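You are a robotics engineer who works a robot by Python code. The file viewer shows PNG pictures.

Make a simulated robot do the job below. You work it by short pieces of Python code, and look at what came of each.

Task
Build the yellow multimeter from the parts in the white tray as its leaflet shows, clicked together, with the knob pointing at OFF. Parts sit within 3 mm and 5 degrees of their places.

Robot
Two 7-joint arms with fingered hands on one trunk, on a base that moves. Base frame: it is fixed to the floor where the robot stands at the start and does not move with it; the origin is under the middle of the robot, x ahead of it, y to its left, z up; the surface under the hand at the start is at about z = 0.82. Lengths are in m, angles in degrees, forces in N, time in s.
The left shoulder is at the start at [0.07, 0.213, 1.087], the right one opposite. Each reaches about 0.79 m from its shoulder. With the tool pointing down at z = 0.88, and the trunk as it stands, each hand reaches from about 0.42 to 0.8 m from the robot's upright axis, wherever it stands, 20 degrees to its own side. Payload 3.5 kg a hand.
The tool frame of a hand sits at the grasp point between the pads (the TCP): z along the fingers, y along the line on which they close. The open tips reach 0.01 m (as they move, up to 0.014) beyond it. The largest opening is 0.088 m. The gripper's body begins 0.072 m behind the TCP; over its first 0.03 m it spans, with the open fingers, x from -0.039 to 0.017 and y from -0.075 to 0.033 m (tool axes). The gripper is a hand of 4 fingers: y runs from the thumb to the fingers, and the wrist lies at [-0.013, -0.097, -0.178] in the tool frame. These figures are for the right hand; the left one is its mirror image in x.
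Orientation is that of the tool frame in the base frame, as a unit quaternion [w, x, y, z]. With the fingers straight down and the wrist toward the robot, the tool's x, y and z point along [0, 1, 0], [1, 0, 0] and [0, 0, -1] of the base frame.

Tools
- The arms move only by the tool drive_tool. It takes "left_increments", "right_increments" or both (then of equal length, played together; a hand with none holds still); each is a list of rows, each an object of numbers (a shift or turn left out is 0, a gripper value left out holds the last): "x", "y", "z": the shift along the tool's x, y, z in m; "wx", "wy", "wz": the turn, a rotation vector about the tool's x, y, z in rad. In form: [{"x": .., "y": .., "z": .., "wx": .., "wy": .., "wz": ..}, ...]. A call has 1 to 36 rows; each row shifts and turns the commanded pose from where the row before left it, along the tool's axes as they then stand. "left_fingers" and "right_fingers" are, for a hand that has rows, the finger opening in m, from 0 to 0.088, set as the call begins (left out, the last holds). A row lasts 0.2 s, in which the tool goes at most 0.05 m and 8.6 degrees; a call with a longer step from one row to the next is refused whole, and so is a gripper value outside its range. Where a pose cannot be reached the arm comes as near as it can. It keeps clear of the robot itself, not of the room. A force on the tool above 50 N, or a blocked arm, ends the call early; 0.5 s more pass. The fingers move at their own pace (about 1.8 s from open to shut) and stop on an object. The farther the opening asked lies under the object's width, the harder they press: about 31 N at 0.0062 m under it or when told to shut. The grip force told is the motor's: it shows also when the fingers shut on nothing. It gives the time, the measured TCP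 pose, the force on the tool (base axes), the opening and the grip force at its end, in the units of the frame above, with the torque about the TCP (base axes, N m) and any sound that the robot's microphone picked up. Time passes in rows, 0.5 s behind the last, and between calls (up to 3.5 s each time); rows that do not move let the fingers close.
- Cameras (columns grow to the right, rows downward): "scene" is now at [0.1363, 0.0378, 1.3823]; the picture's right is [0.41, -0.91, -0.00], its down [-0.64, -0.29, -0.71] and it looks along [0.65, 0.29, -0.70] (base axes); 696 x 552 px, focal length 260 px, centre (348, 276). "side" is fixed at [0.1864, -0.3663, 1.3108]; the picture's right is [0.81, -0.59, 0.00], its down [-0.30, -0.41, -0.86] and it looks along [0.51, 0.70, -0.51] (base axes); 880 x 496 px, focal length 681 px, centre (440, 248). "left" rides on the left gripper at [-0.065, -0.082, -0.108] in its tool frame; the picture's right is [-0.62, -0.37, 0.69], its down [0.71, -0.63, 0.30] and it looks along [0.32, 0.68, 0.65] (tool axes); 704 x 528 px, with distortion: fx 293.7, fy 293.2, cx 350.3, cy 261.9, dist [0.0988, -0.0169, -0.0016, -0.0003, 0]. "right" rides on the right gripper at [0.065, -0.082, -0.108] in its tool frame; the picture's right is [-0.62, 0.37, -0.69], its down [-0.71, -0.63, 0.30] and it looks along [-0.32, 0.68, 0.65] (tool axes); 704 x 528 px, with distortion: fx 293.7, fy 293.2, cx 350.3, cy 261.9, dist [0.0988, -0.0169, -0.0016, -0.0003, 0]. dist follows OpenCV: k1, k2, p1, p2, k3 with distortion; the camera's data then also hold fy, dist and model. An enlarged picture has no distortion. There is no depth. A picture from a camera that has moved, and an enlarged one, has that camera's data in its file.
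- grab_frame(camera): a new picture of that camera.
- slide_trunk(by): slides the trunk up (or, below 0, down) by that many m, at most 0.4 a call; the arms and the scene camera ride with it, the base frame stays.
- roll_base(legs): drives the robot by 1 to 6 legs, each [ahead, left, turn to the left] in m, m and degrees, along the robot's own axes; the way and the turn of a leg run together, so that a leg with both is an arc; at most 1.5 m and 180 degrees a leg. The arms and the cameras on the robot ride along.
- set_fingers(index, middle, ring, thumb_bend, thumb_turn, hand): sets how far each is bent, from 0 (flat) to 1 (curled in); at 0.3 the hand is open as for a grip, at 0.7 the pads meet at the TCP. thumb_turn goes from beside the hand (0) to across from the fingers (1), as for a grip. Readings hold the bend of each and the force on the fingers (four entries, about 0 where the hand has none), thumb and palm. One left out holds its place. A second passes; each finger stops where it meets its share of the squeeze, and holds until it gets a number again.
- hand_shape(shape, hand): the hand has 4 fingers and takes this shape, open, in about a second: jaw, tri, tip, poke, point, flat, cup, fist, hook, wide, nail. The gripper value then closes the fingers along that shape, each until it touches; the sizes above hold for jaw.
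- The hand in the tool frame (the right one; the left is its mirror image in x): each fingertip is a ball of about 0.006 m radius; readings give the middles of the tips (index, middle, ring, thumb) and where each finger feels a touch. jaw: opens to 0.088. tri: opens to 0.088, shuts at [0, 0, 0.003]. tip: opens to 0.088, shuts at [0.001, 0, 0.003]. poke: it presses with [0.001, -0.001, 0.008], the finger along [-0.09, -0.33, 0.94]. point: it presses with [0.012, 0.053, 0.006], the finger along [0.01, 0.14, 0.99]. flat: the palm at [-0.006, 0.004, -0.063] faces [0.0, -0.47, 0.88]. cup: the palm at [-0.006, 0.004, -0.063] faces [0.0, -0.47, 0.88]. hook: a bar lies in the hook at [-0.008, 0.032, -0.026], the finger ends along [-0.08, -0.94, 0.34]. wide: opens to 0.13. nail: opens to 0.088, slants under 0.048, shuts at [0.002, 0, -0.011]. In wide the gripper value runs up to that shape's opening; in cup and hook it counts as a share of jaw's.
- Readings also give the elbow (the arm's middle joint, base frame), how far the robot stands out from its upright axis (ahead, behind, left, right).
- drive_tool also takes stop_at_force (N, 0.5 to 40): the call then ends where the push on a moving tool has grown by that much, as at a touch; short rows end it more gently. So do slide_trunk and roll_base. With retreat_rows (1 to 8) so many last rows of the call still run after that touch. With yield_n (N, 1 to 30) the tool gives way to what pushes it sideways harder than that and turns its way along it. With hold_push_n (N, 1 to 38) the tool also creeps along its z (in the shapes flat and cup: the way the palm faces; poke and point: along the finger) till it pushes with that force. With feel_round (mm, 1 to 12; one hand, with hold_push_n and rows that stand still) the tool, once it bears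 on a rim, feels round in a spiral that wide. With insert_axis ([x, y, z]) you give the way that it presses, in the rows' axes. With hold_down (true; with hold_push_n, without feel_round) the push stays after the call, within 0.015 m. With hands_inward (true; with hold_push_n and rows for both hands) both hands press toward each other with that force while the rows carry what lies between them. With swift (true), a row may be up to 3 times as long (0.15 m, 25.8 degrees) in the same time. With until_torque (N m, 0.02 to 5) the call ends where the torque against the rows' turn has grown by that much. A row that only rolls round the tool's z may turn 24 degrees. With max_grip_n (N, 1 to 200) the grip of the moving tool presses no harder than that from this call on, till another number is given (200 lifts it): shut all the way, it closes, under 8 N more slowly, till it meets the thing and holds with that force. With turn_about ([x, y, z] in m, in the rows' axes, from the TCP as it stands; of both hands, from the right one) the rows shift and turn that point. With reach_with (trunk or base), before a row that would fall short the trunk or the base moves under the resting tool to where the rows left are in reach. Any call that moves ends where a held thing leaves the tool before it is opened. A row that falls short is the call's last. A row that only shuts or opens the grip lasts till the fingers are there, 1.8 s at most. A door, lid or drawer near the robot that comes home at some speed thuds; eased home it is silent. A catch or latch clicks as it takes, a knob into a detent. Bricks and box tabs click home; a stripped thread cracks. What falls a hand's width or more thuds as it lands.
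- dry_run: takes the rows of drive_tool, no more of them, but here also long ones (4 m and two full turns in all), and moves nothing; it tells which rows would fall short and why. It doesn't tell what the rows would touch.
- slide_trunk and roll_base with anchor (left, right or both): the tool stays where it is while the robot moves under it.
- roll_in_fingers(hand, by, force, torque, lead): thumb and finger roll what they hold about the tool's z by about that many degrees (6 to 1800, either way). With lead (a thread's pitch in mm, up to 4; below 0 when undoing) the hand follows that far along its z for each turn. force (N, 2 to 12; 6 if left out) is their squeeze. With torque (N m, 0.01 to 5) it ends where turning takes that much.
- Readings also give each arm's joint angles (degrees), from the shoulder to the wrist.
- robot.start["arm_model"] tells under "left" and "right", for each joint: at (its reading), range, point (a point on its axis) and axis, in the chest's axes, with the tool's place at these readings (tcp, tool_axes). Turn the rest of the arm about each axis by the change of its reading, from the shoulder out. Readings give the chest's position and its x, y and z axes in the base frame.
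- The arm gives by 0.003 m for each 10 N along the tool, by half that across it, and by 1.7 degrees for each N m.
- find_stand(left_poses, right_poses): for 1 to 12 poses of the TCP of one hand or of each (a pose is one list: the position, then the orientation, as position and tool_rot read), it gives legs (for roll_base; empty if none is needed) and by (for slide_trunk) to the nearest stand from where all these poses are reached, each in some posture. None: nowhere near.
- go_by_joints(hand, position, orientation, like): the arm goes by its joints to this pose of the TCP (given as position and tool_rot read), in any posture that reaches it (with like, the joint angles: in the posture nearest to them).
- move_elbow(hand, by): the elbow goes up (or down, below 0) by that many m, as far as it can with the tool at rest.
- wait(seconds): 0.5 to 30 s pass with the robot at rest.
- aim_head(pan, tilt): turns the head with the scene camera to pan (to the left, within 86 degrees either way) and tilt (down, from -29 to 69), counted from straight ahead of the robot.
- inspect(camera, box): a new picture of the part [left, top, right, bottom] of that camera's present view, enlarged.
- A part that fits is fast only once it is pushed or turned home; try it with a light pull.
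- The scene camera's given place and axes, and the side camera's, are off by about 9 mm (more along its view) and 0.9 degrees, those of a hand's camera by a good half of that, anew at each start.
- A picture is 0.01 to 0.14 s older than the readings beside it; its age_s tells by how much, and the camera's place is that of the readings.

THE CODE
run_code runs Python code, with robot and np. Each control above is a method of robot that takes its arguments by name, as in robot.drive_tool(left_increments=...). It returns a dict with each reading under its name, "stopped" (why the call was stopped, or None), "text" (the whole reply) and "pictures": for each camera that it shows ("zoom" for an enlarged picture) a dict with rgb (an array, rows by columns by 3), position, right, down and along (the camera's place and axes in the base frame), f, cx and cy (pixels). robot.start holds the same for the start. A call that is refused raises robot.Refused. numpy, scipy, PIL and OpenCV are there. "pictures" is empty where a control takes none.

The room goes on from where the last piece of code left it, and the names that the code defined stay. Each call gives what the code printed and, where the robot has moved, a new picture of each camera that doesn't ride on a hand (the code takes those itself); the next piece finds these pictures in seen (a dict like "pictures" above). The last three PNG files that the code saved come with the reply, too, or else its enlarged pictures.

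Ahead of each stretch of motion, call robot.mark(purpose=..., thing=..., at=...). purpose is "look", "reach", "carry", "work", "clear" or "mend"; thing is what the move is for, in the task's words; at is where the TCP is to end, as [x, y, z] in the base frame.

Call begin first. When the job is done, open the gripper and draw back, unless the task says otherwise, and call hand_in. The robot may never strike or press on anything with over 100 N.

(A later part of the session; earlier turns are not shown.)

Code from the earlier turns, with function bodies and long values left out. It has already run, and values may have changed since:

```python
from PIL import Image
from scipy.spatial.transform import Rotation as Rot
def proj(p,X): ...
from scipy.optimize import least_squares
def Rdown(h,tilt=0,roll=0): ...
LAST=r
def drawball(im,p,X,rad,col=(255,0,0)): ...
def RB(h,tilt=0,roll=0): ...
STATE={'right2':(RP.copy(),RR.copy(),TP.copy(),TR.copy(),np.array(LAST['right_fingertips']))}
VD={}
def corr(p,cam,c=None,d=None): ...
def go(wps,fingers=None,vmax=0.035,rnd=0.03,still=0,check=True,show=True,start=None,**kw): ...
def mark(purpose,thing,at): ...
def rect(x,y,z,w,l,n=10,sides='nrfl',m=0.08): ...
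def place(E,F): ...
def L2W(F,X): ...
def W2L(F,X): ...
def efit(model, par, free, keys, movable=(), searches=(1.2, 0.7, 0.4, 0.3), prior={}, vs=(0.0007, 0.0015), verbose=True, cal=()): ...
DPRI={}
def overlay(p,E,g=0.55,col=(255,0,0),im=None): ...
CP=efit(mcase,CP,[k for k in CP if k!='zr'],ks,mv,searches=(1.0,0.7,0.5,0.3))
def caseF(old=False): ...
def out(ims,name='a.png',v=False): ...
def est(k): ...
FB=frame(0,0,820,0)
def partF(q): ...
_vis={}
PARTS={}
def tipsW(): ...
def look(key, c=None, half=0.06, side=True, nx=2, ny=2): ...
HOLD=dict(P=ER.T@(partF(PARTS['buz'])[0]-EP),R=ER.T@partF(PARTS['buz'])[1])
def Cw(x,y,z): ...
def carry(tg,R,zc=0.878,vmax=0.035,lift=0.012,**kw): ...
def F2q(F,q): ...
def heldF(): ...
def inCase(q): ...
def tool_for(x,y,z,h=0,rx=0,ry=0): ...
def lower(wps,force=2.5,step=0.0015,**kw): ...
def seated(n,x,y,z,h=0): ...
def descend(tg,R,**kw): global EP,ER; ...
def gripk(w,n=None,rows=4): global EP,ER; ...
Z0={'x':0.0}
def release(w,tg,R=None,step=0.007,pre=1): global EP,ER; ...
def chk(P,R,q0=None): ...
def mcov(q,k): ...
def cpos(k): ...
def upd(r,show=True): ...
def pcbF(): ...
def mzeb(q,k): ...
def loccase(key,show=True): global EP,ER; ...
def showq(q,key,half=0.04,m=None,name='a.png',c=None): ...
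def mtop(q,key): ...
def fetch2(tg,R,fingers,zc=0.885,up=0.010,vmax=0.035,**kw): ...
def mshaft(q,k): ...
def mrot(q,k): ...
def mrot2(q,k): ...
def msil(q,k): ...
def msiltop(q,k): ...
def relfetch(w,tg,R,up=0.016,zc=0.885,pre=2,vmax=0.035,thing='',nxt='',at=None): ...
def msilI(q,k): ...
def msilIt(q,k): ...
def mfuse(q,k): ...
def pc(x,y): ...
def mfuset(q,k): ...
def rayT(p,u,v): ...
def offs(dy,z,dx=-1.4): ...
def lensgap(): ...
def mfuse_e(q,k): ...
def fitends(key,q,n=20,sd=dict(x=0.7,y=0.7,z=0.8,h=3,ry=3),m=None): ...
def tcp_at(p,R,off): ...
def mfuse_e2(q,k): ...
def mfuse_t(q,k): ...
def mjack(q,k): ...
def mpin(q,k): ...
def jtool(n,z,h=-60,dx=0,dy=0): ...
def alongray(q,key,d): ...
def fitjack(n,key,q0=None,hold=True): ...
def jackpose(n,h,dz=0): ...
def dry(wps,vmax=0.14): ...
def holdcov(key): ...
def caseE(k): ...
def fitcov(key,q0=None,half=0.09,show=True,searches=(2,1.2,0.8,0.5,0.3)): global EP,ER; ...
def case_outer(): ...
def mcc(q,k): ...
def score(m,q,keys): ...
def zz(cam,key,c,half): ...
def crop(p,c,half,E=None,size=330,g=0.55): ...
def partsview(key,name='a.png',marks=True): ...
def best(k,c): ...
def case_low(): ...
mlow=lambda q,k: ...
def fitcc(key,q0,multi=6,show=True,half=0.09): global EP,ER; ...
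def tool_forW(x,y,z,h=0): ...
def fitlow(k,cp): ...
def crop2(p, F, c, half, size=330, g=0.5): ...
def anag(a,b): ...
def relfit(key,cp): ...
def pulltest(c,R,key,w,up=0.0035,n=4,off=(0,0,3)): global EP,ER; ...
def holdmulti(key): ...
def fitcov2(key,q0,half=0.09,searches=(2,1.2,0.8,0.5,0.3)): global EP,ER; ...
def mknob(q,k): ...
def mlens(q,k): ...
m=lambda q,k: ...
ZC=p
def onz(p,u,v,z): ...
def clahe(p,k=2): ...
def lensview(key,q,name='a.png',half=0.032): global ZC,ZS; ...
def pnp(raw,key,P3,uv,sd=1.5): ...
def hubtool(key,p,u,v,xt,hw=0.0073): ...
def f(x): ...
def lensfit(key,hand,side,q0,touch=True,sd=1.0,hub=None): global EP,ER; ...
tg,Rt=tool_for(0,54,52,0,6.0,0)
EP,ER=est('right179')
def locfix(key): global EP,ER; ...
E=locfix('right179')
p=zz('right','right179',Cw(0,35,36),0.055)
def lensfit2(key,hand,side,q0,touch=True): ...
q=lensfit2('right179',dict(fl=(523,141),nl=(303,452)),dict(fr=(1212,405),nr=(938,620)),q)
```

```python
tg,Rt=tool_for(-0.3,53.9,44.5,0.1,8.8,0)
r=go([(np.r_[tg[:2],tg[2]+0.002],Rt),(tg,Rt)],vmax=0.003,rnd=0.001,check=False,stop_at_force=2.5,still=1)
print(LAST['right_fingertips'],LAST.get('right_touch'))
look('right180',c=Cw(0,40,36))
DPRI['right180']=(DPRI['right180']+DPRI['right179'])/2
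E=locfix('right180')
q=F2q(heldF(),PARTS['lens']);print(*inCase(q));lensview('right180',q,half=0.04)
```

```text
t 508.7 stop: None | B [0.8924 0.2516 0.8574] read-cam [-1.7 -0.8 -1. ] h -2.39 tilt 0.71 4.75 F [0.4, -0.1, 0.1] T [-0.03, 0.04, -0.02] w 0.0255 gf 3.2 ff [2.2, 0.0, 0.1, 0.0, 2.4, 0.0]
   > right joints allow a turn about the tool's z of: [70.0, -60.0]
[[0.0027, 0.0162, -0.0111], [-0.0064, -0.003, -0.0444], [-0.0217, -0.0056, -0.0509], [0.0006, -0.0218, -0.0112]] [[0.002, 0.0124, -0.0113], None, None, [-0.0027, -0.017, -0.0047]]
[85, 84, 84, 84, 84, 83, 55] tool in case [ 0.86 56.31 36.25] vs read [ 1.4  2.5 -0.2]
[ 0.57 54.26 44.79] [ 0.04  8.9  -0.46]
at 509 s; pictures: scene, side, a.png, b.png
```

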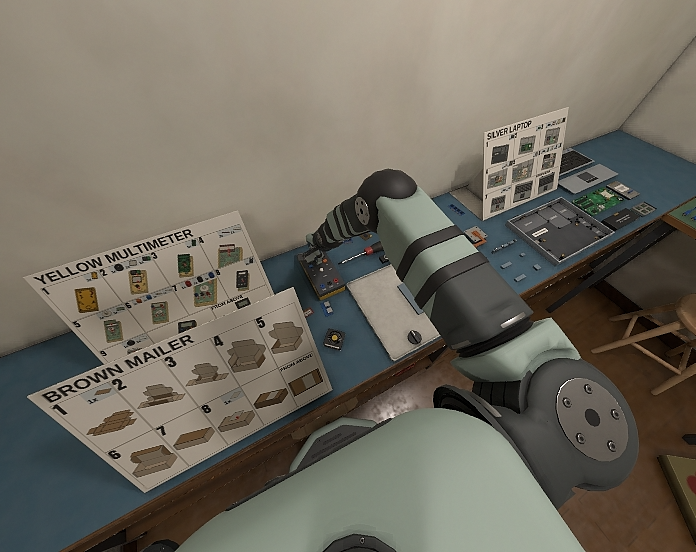

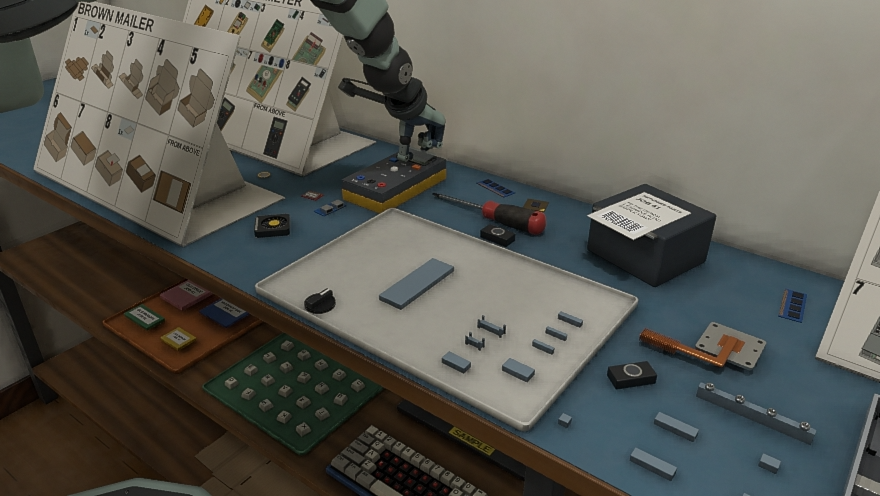

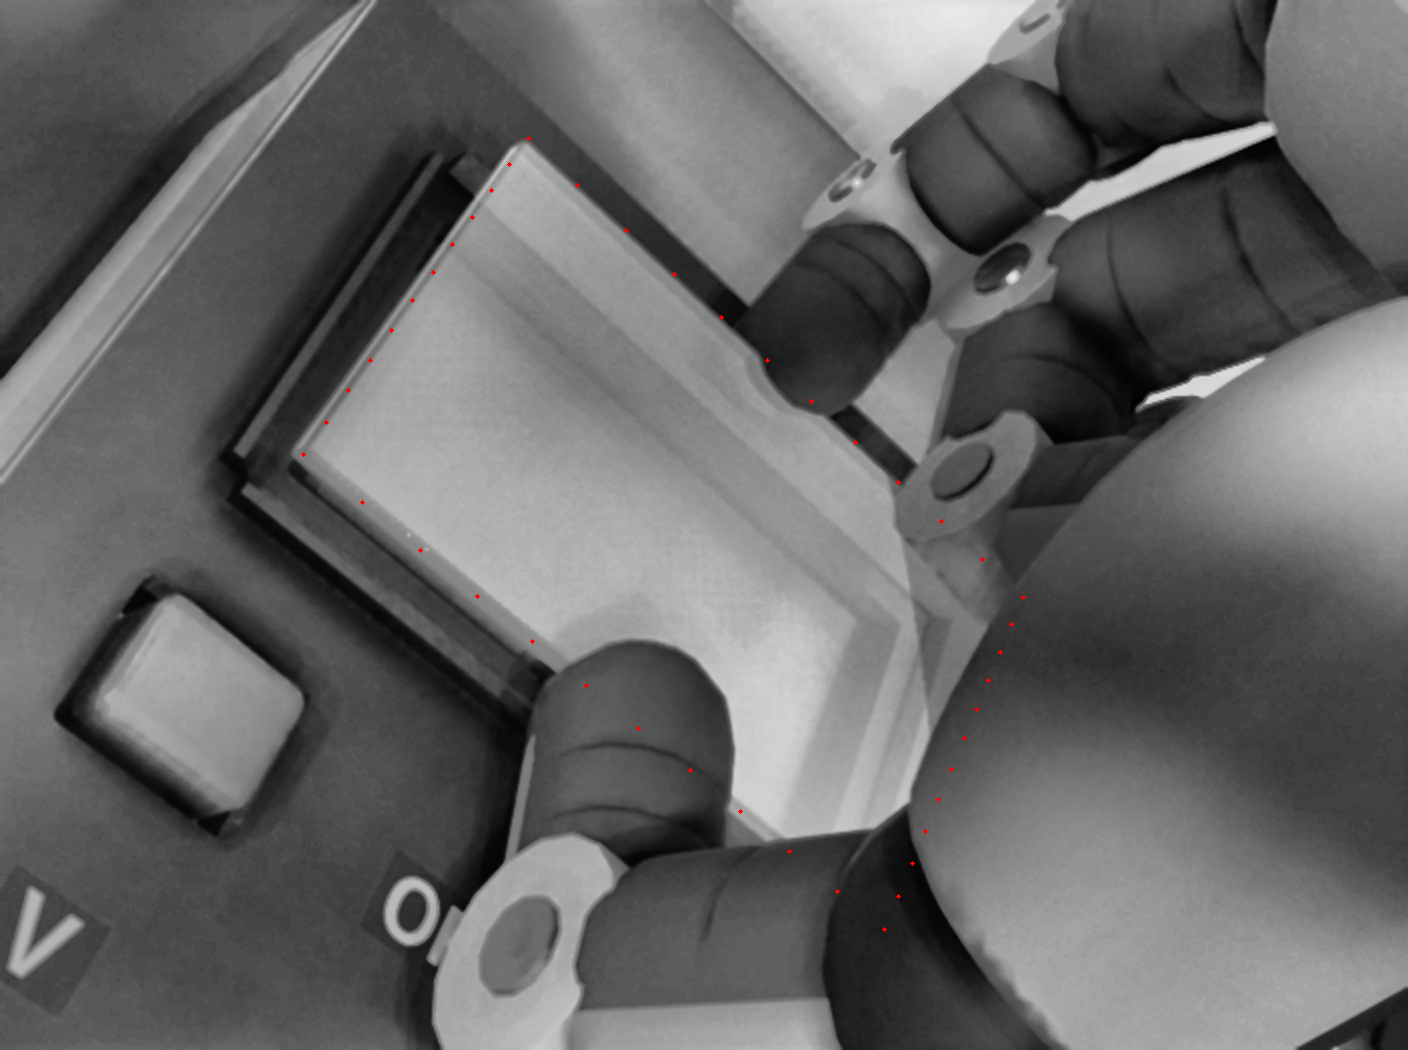

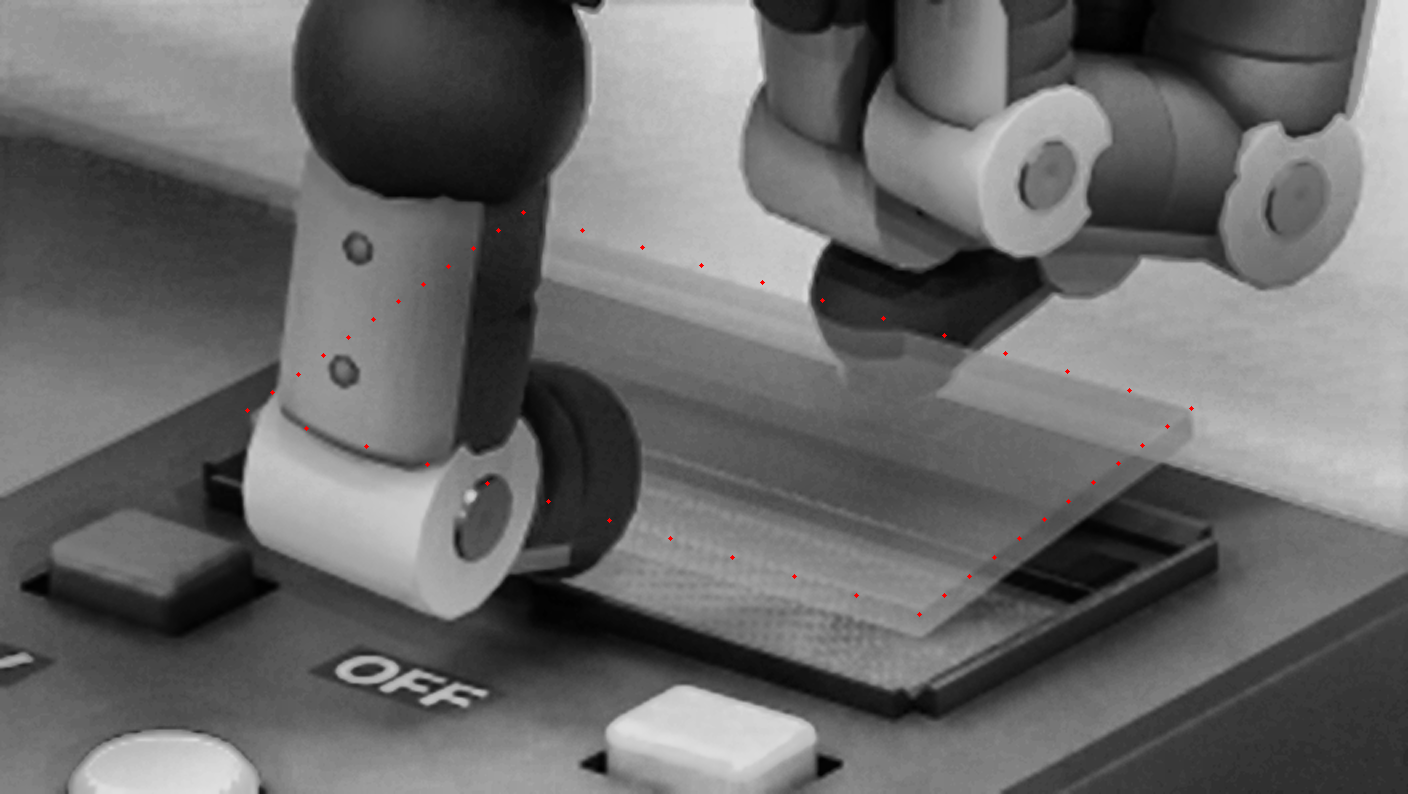

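```python
tg=EP+caseF()[1]@np.array([-0.4,-0.1,-3.2])/1000
r=lower([(tg,ER)],force=2.0,step=0.001)
print(LAST['right_fingertips'],LAST.get('right_touch'))
mark("clear","clear lens",EP+[0,0,0.005])
r=release(0.036,EP+[0,0,0.005],pre=4,step=0.003)
look('right181',c=Cw(0,40,36))
DPRI['right181']=(DPRI['right181']+DPRI['right179'])/2
E=locfix('right181')
q=seated('lens',0,54,37.6);lensview('right181',q,half=0.04)
```

```text
t 510.1 stop: None | B [0.8913 0.2515 0.8537] read-cam [-0.   0.9  0.7] h -2.40 tilt 0.65 4.67 F [-0.3, 0.2, 1.4] T [0.0, 0.05, 0.0] w 0.0255 gf 2.9 ff [2.7, 0.1, 0.1, 0.0, 3.2, 0.1]
   > right joints allow a turn about the tool's z of: [70.0, -60.0]
[[0.0027, 0.0162, -0.0111], [-0.0064, -0.003, -0.0444], [-0.0217, -0.0056, -0.0509], [0.0006, -0.0218, -0.0112]] [[0.0022, 0.012, -0.0104], None, None, [-0.0014, -0.0173, -0.0052]]
t 513.0 stop: None | B [0.8928 0.2521 0.8584] read-cam [ 0.3  0.9 -1. ] h -2.41 tilt 0.77 4.78 F [0.2, 1.4, 0.7] T [-0.01, -0.01, 0.02] w 0.0375 gf 0.2 ff [0.1, 0.1, 0.0, 0.1, 0.0, 0.0]
   > right joints allow a turn about the tool's z of: [70.0, -60.0]
[83, 83, 83, 83, 83, 83, 58] tool in case [ 0.19 57.24 37.45] vs read [-0.   1.1  0.1]
at 513 s; pictures: scene, side, a.png, b.png
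```

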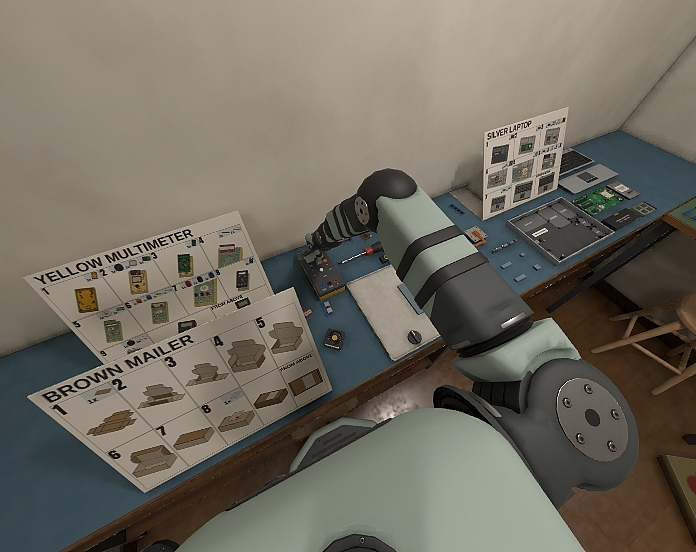

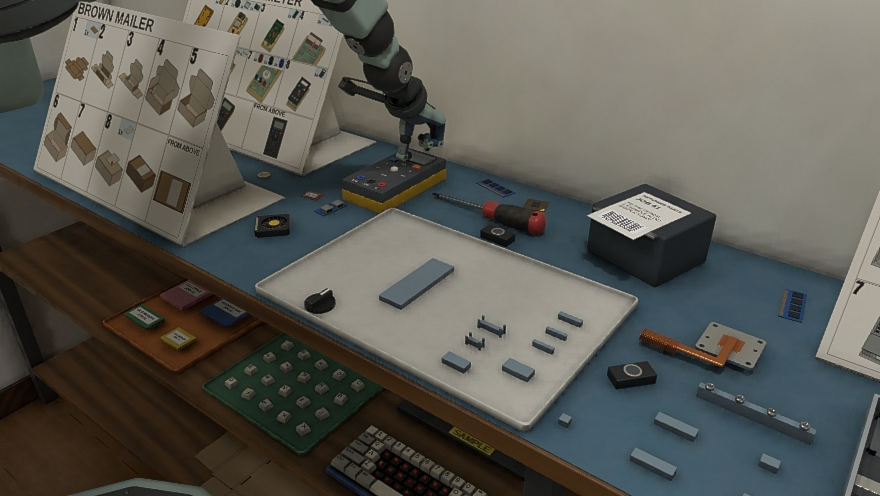

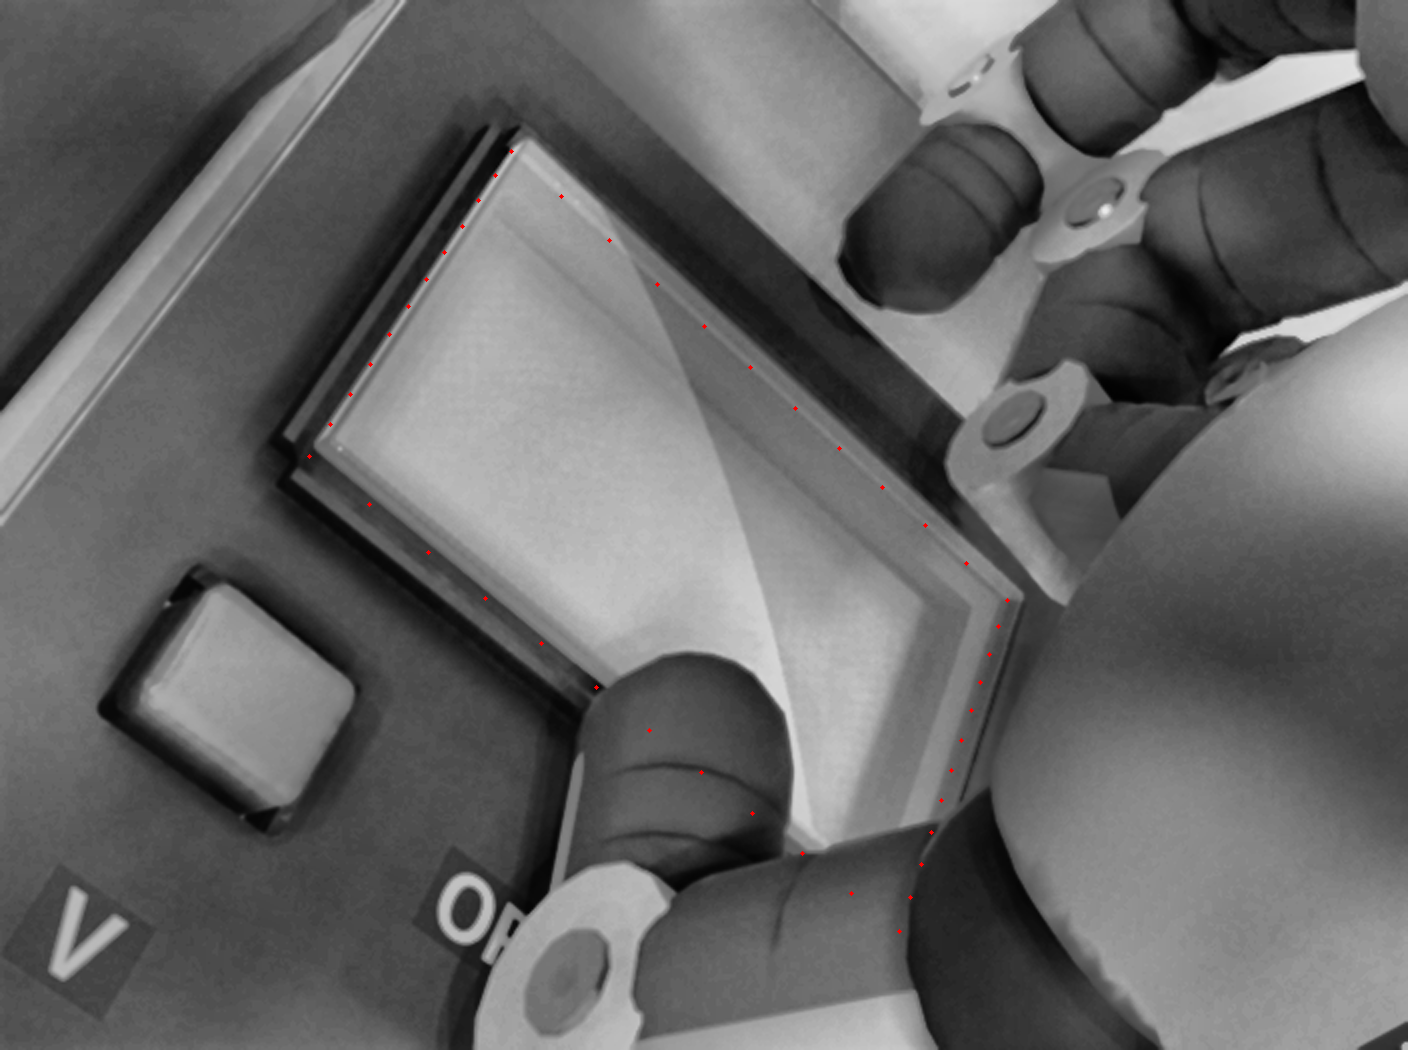

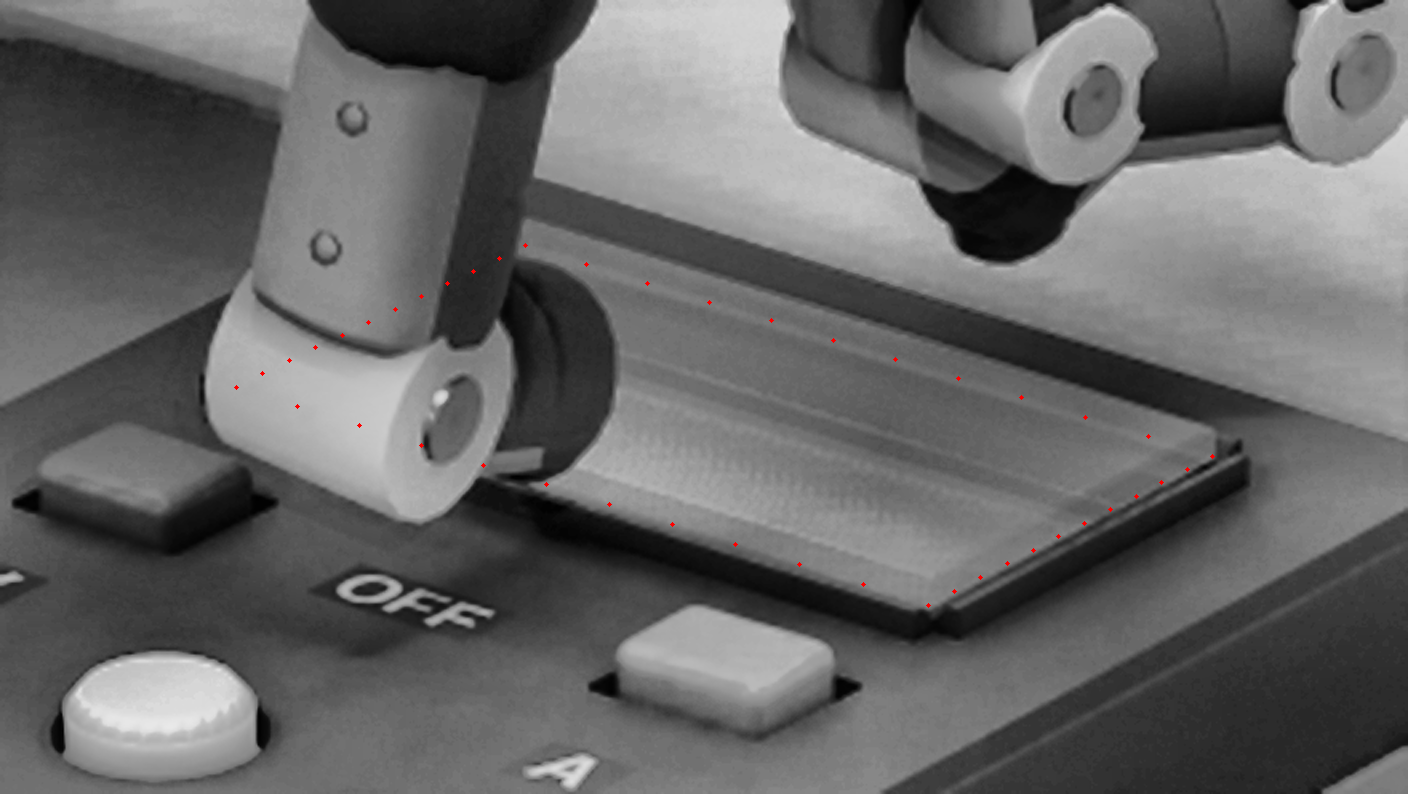

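```python
q=lensfit2('right181',dict(fl=(524,141),nl=(322,440),fr=(1023,597)),dict(fr=(1216,428),nr=(932,578)),q,touch=False)
Rq=RB(CP['h'],0,0)
tg=tcp_at(Cw(0,54,39.6+6.5+2.0),Rq,(2.0,-0.8,-11))
mark("work","clear lens",tg-[0,0,0.004])
r=go([(tg,Rq)],fingers=0.008,vmax=0.002,rnd=0.001,check=False,still=2,stop_at_force=3)
r=upd(robot.drive_tool(right_increments=[Z0]*8,hold_push_n=10))
print(LAST['right_fingertips'],LAST.get('right_touch'))
look('right182',c=Cw(0,40,36))
E=locfix('right182')
q=seated('lens',0,54,37.6);lensview('right182',q,half=0.04)
```

```text
[ 0.3 -0.  -0.1  0.4  0.5 -0.9  0.4  0.6 -0.9 -0.1]
[ 0.01 54.59 38.96] [-0.57  0.01 -0.79] hold [ 0.21 -2.67 -1.46] [array([ 1.1, 26.5,  9. ]), array([ -0.1, -22.2,  10.7])]
t 514.7 stop: None | B [0.8897 0.2516 0.8576] read-cam [-1.1 -1.2 -0.5] h -0.48 tilt -0.06 0.51 F [-0.5, -0.6, -0.4] T [0.0, -0.02, -0.02] w 0.01 gf 0.1 ff [0.1, 0.0, 0.0, 0.1, 0.0, 0.1]
   > right joints allow a turn about the tool's z of: [60.0, -60.0]
t 516.8 stop: None | B [0.8922 0.2497 0.851 ] read-cam [-0.7  1.3  0.8] h -0.62 tilt -0.63 0.60 F [1.1, 0.7, 10.3] T [0.07, 0.01, -0.02] w 0.0078 gf 1.4 ff [6.8, 0.1, 0.1, 0.0, 3.5, 0.1]
   > right joints allow a turn about the tool's z of: [60.0, -60.0]
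   > heard: snap
[[0.0029, 0.008, -0.0123], [-0.0075, -0.0019, -0.046], [-0.021, -0.0053, -0.0517], [0.0017, -0.0079, -0.013]] [[0.0046, 0.0114, -0.0074], None, None, [0.0013, -0.008, -0.0069]]
[85, 85, 85, 85, 85, 71, 47] tool in case [ 1.96 56.42 32.17] vs read [0.4 1.3 0.4]
at 517 s; pictures: scene, side, a.png, b.png
```

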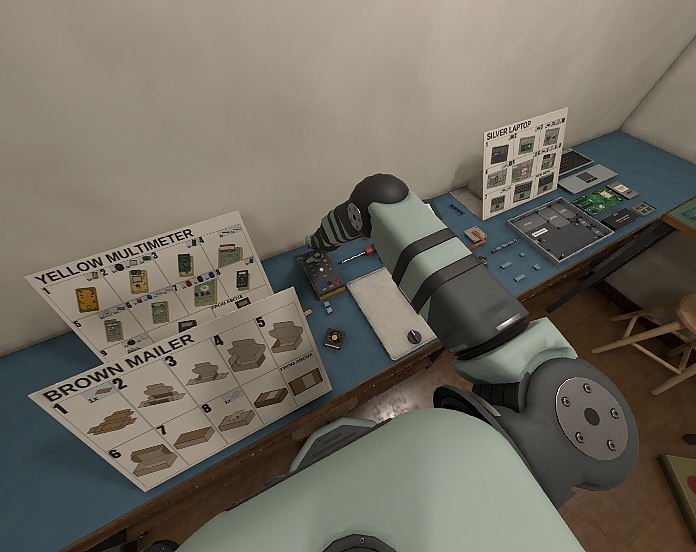

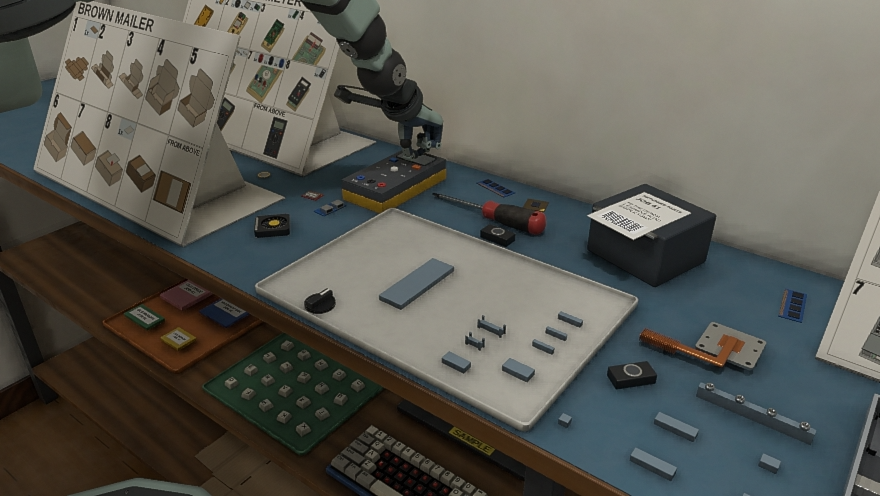

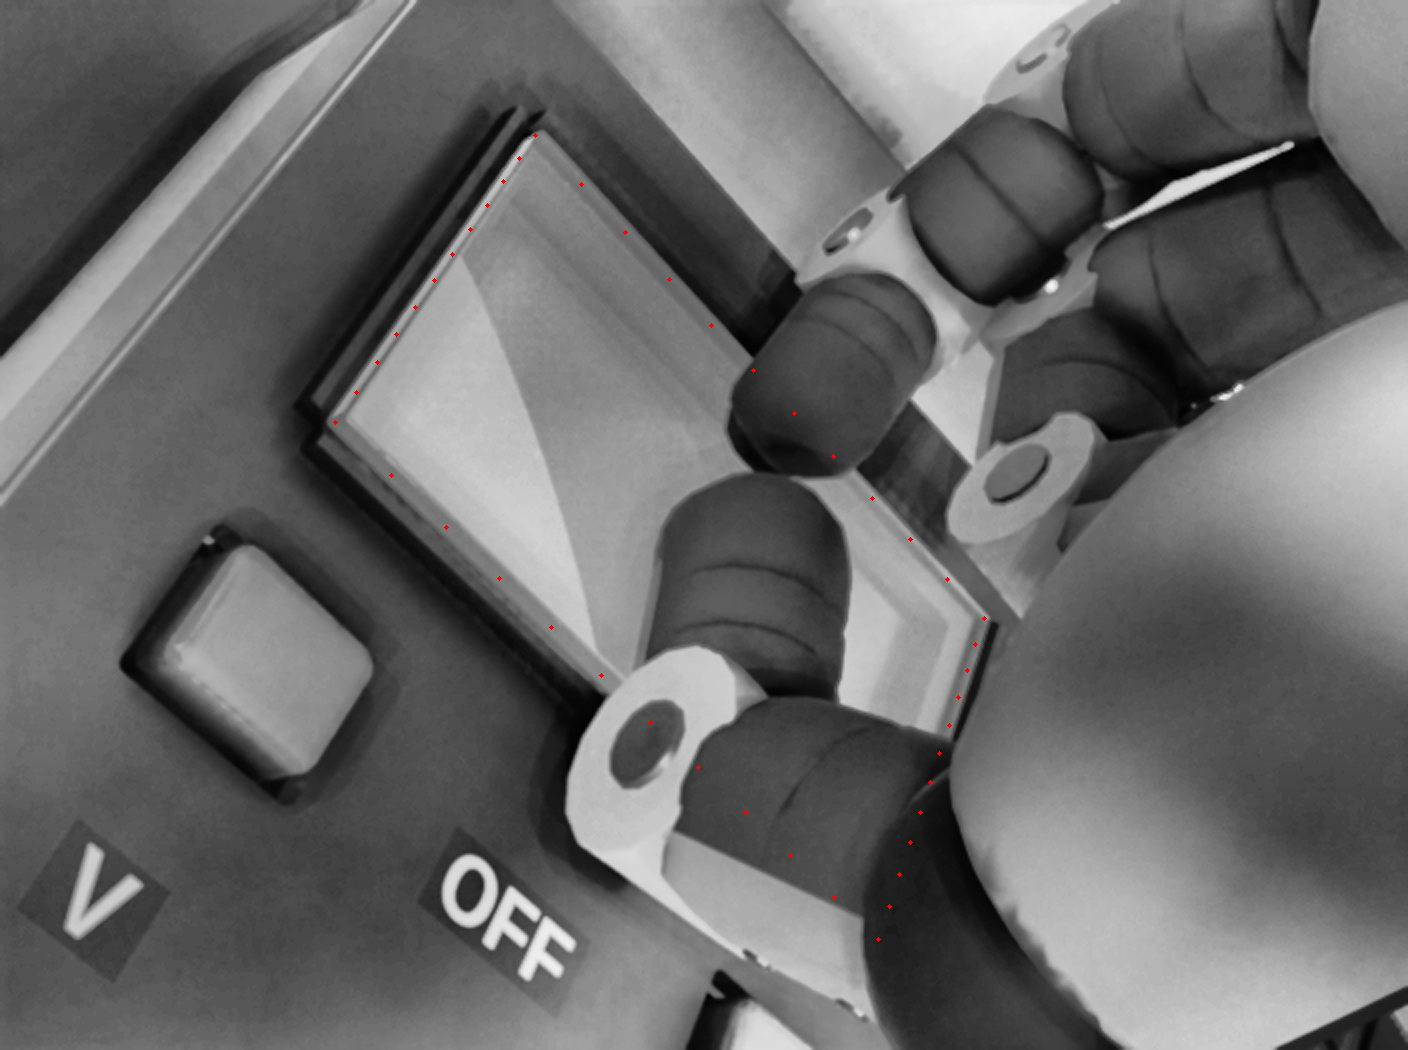

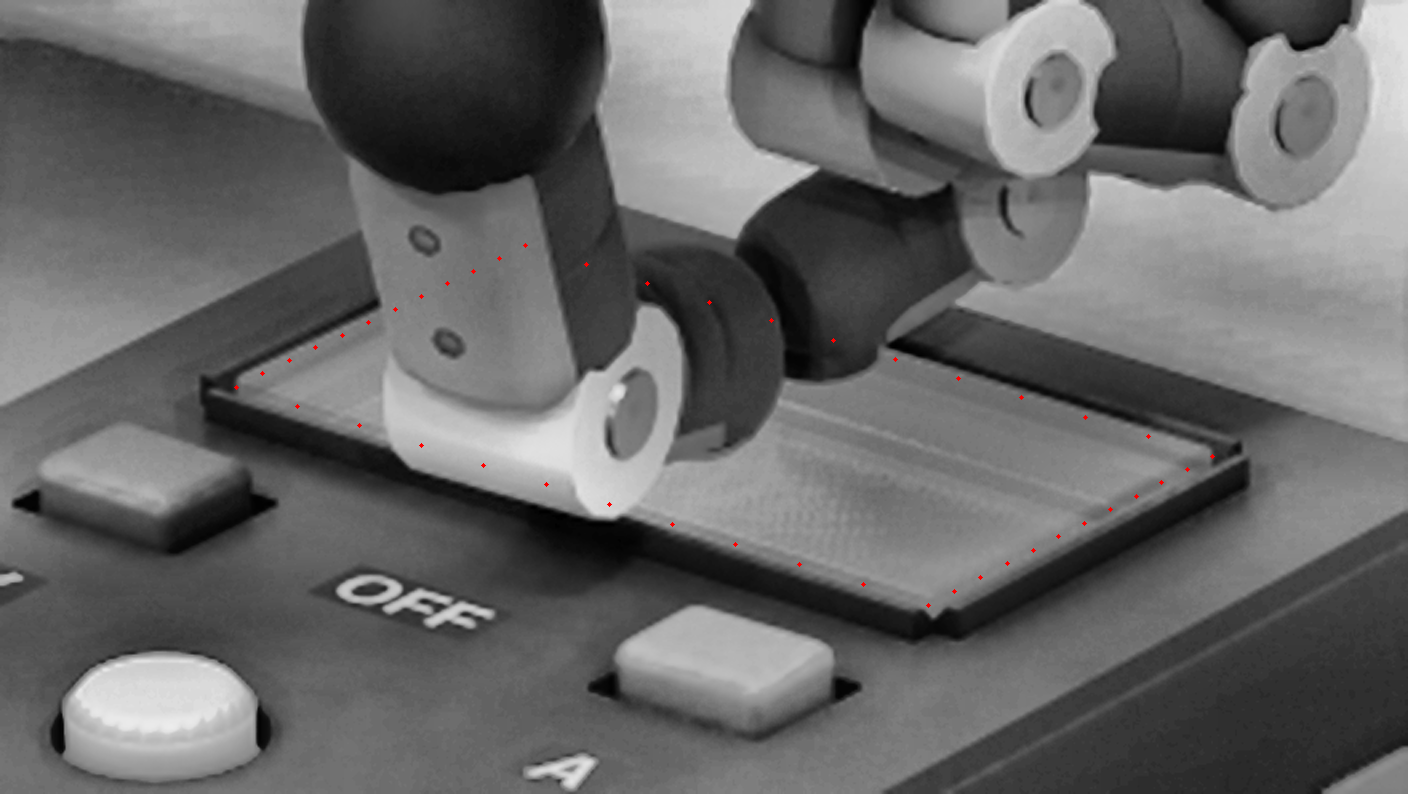

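```python
qk=PARTS['knob']
Rk=RB(90+qk['h']+0.3,0,-5)
gk=tcp_at(L2W(partF(qk),[0,0,-2.0]),Rk,(1.8,-0.6,-11.0))
mark("clear","clear lens",EP+[0,0,0.012])
go([(EP+[0,0,0.012],ER)],vmax=0.008,rnd=0.001,check=False)
mark("reach","knob",gk)
r=fetch2(gk+[0,0,0.016],Rk,0.021,zc=0.868,up=0.003)
print(LAST['right_fingertips'])
look('right183',c=partF(qk)[0])
for kk in [k for k in _vis if k[0] in ('right183','side183')]: _vis.pop(kk)
C=[]
for d in ([0,0,0],[1,0,0],[-1,0,0],[0,1,0],[0,-1,0],[0,0,1],[0,0,-1]):
    VD['right183']=DPRI['right183'].copy();VD['right183'][:3]+=np.array(d)*0.0012
    efit(mknob,qk,[],['right183'],['right183'],searches=(2,1.2,0.6,0.35),verbose=False);C.append((score(mknob,qk,['right183']),VD['right183'].copy()))
C.sort(key=lambda a:-a[0]);VD['right183']=C[0][1];EP,ER=est('right183');print([round(c[0]) for c in C],W2L(FB,EP).round(2),W2L(FB,gk).round(2),((EP-STATE['right183'][0])*1000).round(1))
T=tipsW();print([W2L(partF(qk),t).round(1) for t in T[[0,3]]])
c=partF(qk)[0]+[0,0,0.005];ims=[]
for cam,k in (('right','right183'),('side','side183')):
    p=zz(cam,k,c,0.035);im=overlay(p,mknob(qk,k),g=0.5)
    for i in (0,3): drawball(im,p,T[i],0.006,(0,255,0))
    ims.append(im[16:512] if cam=='right' else im[:,110:770])
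out(ims,'a.png')
```

```text
t 517.9 stop: None | B [0.8901 0.2495 0.8576] read-cam [-1.6  0.7 -0.6] h -0.71 tilt 0.08 0.38 F [-0.4, 0.6, -0.6] T [-0.01, 0.02, -0.01] w 0.0083 gf 0.1 ff [0.1, 0.1, 0.0, 0.0, 0.0, 0.1]
   > right joints allow a turn about the tool's z of: [60.0, -60.0]
t 522.3 stop: None | B [0.5284 0.1151 0.8399] read-cam [-0.8  0.3  0.5] h 89.50 tilt 0.08 -4.93 F [0.0, 1.0, 0.0] T [-0.01, 0.03, 0.01] w 0.0205 gf 0.0 ff [0.1, 0.1, 0.1, 0.0, 0.1, 0.0]
   > right joints allow a turn about the tool's z of: [110.0, -80.0]
[[0.0018, 0.0173, -0.0094], [-0.0068, -0.0028, -0.0404], [-0.0216, -0.0063, -0.047], [0.0019, -0.0167, -0.0113]]
[53, 53, 53, 53, 33, 32, 32] [-115.01  528.94   21.27] [-117.07  527.13    5.35] [ 1.3 -0.2  0.9]
[array([-15.9,   1.8,  12.3]), array([18.1,  1.9, 14.2])]
at 522 s; pictures: scene, side, a.png
```

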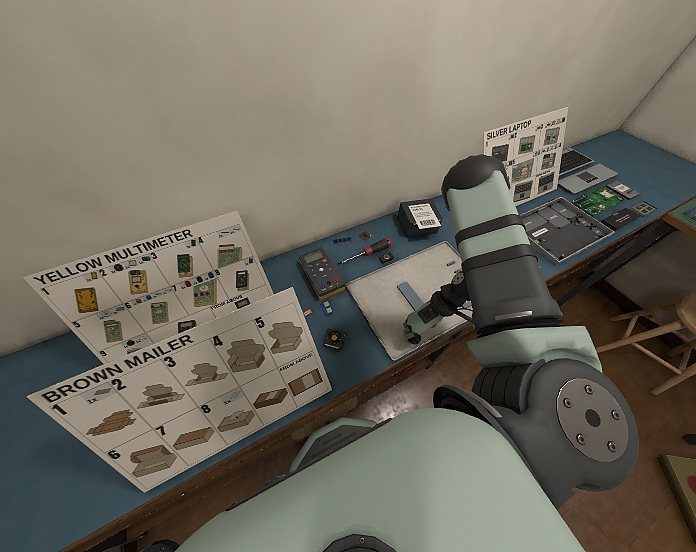

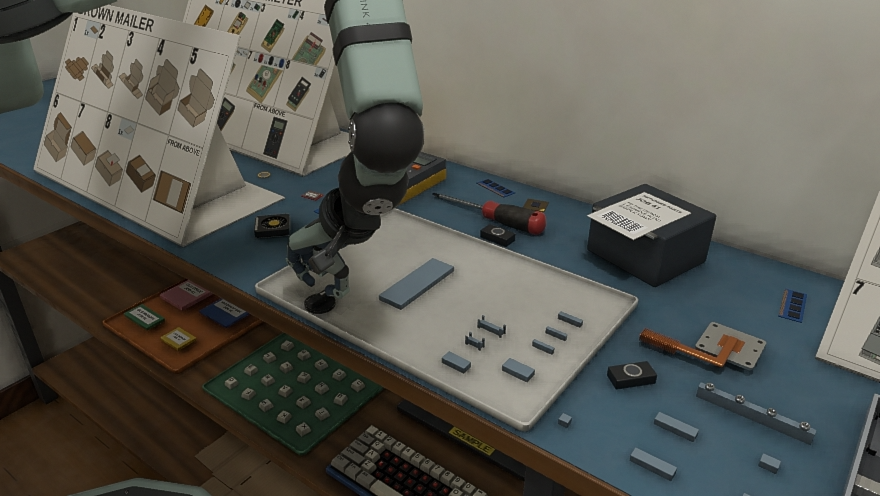

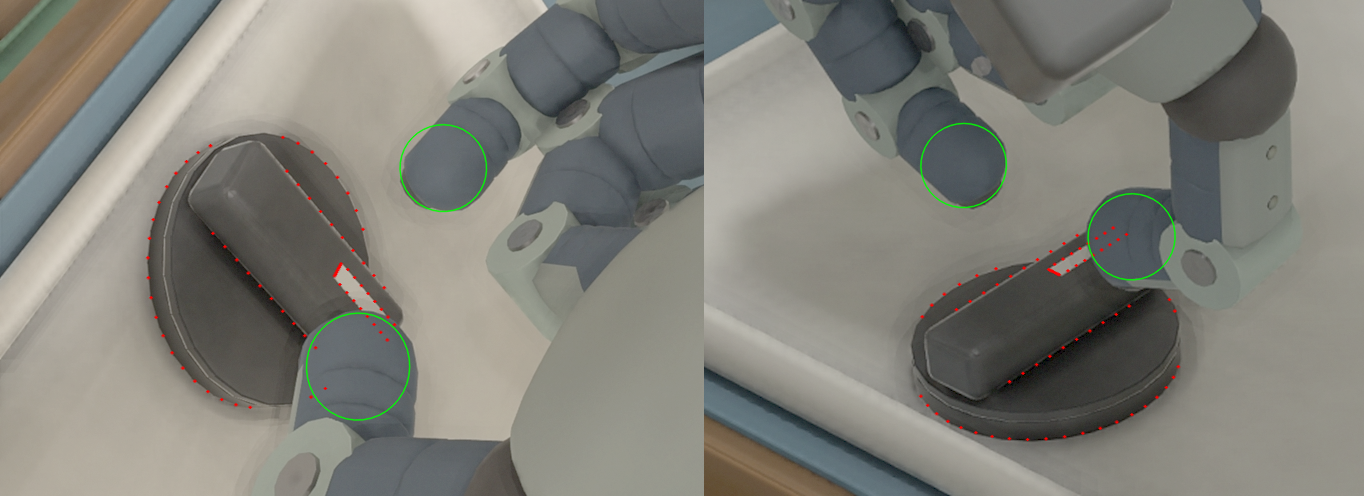

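```python
Rk=RB(90+qk['h']+0.3,-2.5,-5)
gk=tcp_at(L2W(partF(qk),[0,0,-2.2]),Rk,(1.8,0.0,-10.7))
d=gk-EP;tg=EP+np.r_[d[:2]*0.8,d[2]]
r=descend(tg,Rk,stop_at_force=2.5)
r=gripk(0.002,4.5,rows=6)
look('right184',c=partF(qk)[0])
def knobfit(key,q0,mov=True,multi=6,free=('x','y','z','h','rx','ry'),extra=None,half=0.03):
    global EP,ER
    sk=key.replace('right','side');rng=np.random.default_rng(0);C=[];vd0=VD[key].copy()
    for kk in [k for k in _vis if k[0] in (key,sk)]: _vis.pop(kk)
    for i in range(multi):
        qq=dict(q0);VD[key]=vd0.copy()
        if i:
            for f in free: qq[f]+=rng.normal()*(0.8 if f in 'xyz' else 1.5)
        qq=efit(mknob,qq,list(free),[key,sk],[key] if mov else [],searches=(1.5,1.0,0.6,0.35),prior={f:(2 if f in 'xyz' else 5) for f in free},verbose=False);C.append((score(mknob,qq,[key,sk]),qq,VD[key].copy()))
    C.sort(key=lambda a:-a[0]);q=C[0][1];VD[key]=C[0][2];EP,ER=est(key);F=partF(q);HOLD.update(P=ER.T@(F[0]-EP),R=ER.T@F[1])
    print([round(c[0]) for c in C],{k:round(q[k],2) for k in free},'in case',*inCase(q),'hold',(HOLD['P']*1000).round(2));T=tipsW();print([W2L(F,t).round(1) for t in T[[0,3]]])
    c=F[0]-[0,0,0.006];ims=[]
    for cam,k in (('right',key),('side',sk)):
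        p=zz(cam,k,c,half);im=overlay(p,mknob(q,k),g=0.5);ims.append(im[16:512] if cam=='right' else im[:,110:770])
    out(ims,'a.png');return q
q=knobfit('right184',qk,free=('x','y','h'))
```

```text
t 523.7 stop: None | B [0.5276 0.1162 0.8271] read-cam [-0.3  1.2 -1. ] h 89.43 tilt -2.42 -5.03 F [0.3, 0.3, 0.0] T [-0.01, 0.01, 0.0] w 0.0205 gf 0.1 ff [0.1, 0.1, 0.1, 0.0, 0.1, 0.1]
   > right joints allow a turn about the tool's z of: [110.0, -80.0]
t 525.8 stop: None | B [0.5277 0.1162 0.8271] read-cam [-0.3  1.1 -0.9] h 89.43 tilt -2.39 -5.05 F [0.5, -0.4, -0.3] T [0.01, -0.03, 0.01] w 0.0066 gf 4.4 ff [3.4, 0.1, 0.0, 0.1, 3.4, 0.0]
   > right joints allow a turn about the tool's z of: [110.0, -80.0]
tips [[0.0035, 0.0071, -0.0102], [-0.0072, -0.0032, -0.0474], [-0.0214, -0.0048, -0.0523], [0.002, -0.0116, -0.0119]] {'right_touch': [[0.0026, 0.0033, -0.01], None, None, [0.0019, -0.0073, -0.0111]]}
[87, 87, 87, 87, 57, 56] {'x': -115.13, 'y': 524.64, 'h': 0.03} in case [ 142.26 -310.49   18.15] [0.53 0.   0.  ] hold [  1.37  -0.95 -12.18]
[array([-8.2, -1.9, -1.8]), array([10.6, -0.7, -0.8])]
at 526 s; pictures: scene, side, a.png
```

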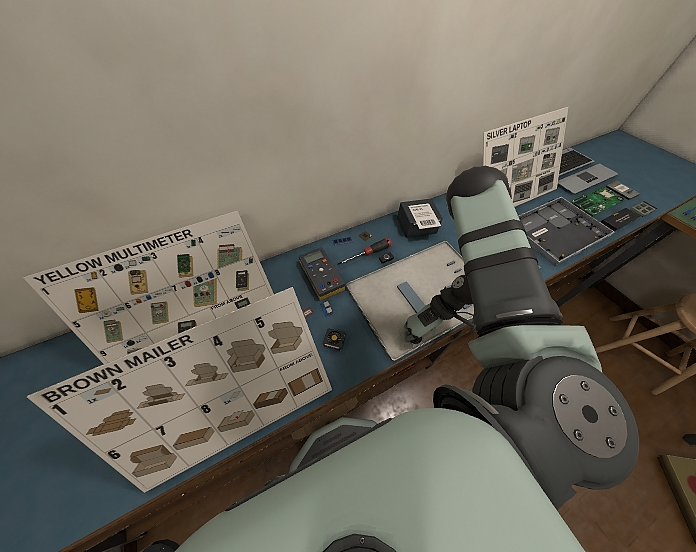

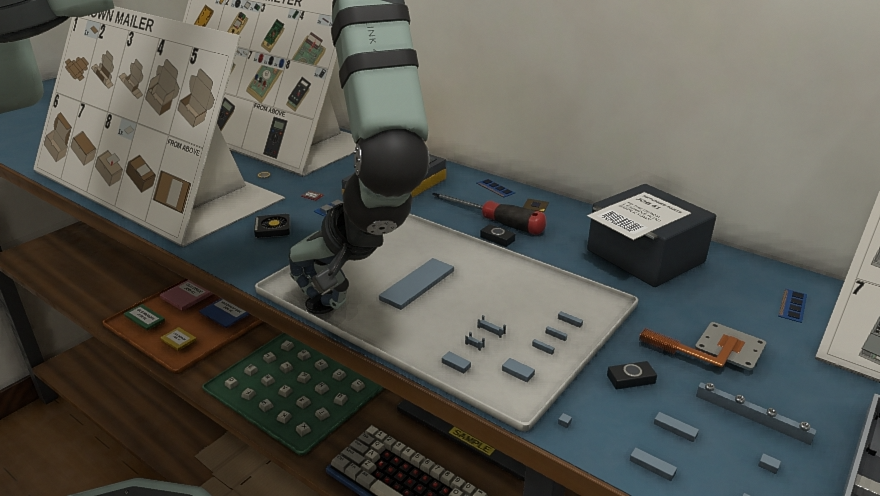

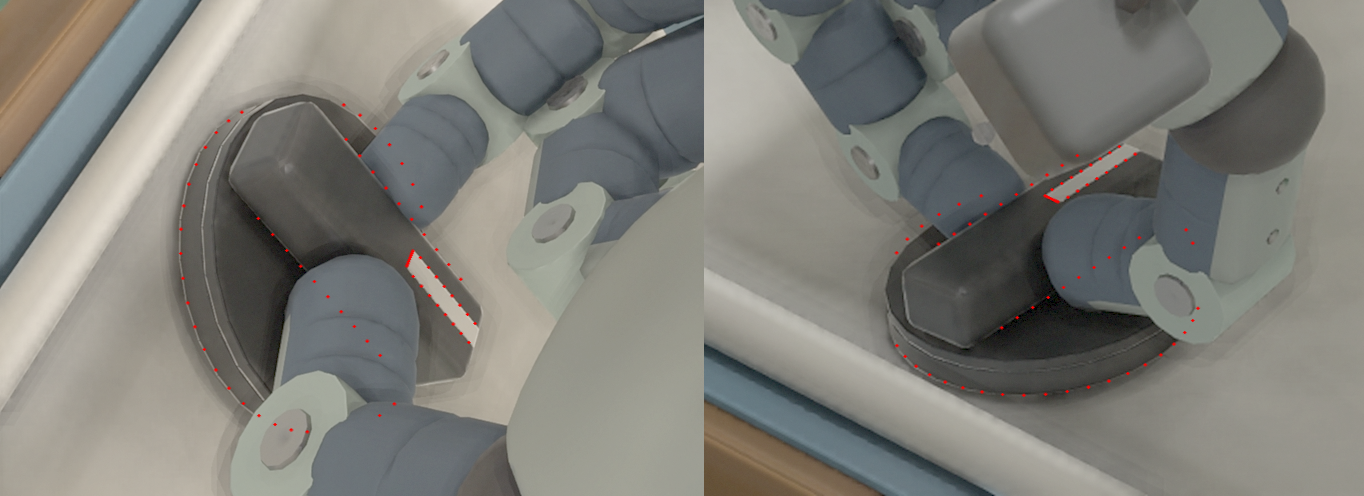

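```python
P,R=EP,ER
r=upd(robot.drive_tool(right_increments=[Z0,dict(z=0.0008),dict(z=0.0008),Z0,Z0],right_fingers=0.0135,hold_push_n=1.5))
print(LAST['right_fingertips'],LAST.get('right_touch'))
r=upd(robot.drive_tool(right_increments=[Z0]*6,right_fingers=0.002,max_grip_n=4.5,hold_push_n=1.5))
print(LAST['right_fingertips'],LAST.get('right_touch'))
look('right185',c=partF(qk)[0])
q=knobfit('right185',q,free=('x','y','h'))
```

```text
t 527.7 stop: None | B [0.5271 0.1164 0.8246] read-cam [-1.1  0.7 -0.7] h 89.42 tilt -2.40 -5.02 F [-0.4, -0.8, 1.5] T [0.03, 0.01, 0.04] w 0.0148 gf 0.1 ff [1.8, 0.1, 0.1, 0.0, 0.9, 0.0]
   > right joints allow a turn about the tool's z of: [110.0, -80.0]
[[0.0014, 0.0132, -0.0104], [-0.0071, -0.0025, -0.0401], [-0.0213, -0.0056, -0.0466], [0.0016, -0.0143, -0.012]] [[0.005, 0.0087, -0.004], None, None, [0.0014, -0.0125, -0.0073]]
t 529.1 stop: None | B [0.527  0.1165 0.8243] read-cam [-1.1  0.8 -0.7] h 89.44 tilt -2.38 -5.02 F [-0.1, 0.6, 2.2] T [-0.03, -0.02, 0.02] w 0.0084 gf 4.9 ff [4.1, 0.1, 0.0, 0.1, 4.1, 0.0]
   > right joints allow a turn about the tool's z of: [110.0, -80.0]
[[0.0027, 0.0098, -0.0103], [-0.007, -0.0029, -0.0458], [-0.0212, -0.0063, -0.0525], [0.0023, -0.0113, -0.012]] [[0.0026, 0.0033, -0.0082], None, None, [0.0019, -0.006, -0.0112]]
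[89, 88, 88, 87, 87, 54] {'x': -115.42, 'y': 523.94, 'h': 0.92} in case [ 141.99 -311.19   18.15] [1.42 0.   0.  ] hold [  1.84  -0.49 -14.07]
[array([-10.5,  -0.2,  -3.4]), array([10.7, -0.6, -2.5])]
at 529 s; pictures: scene, side, a.png
```

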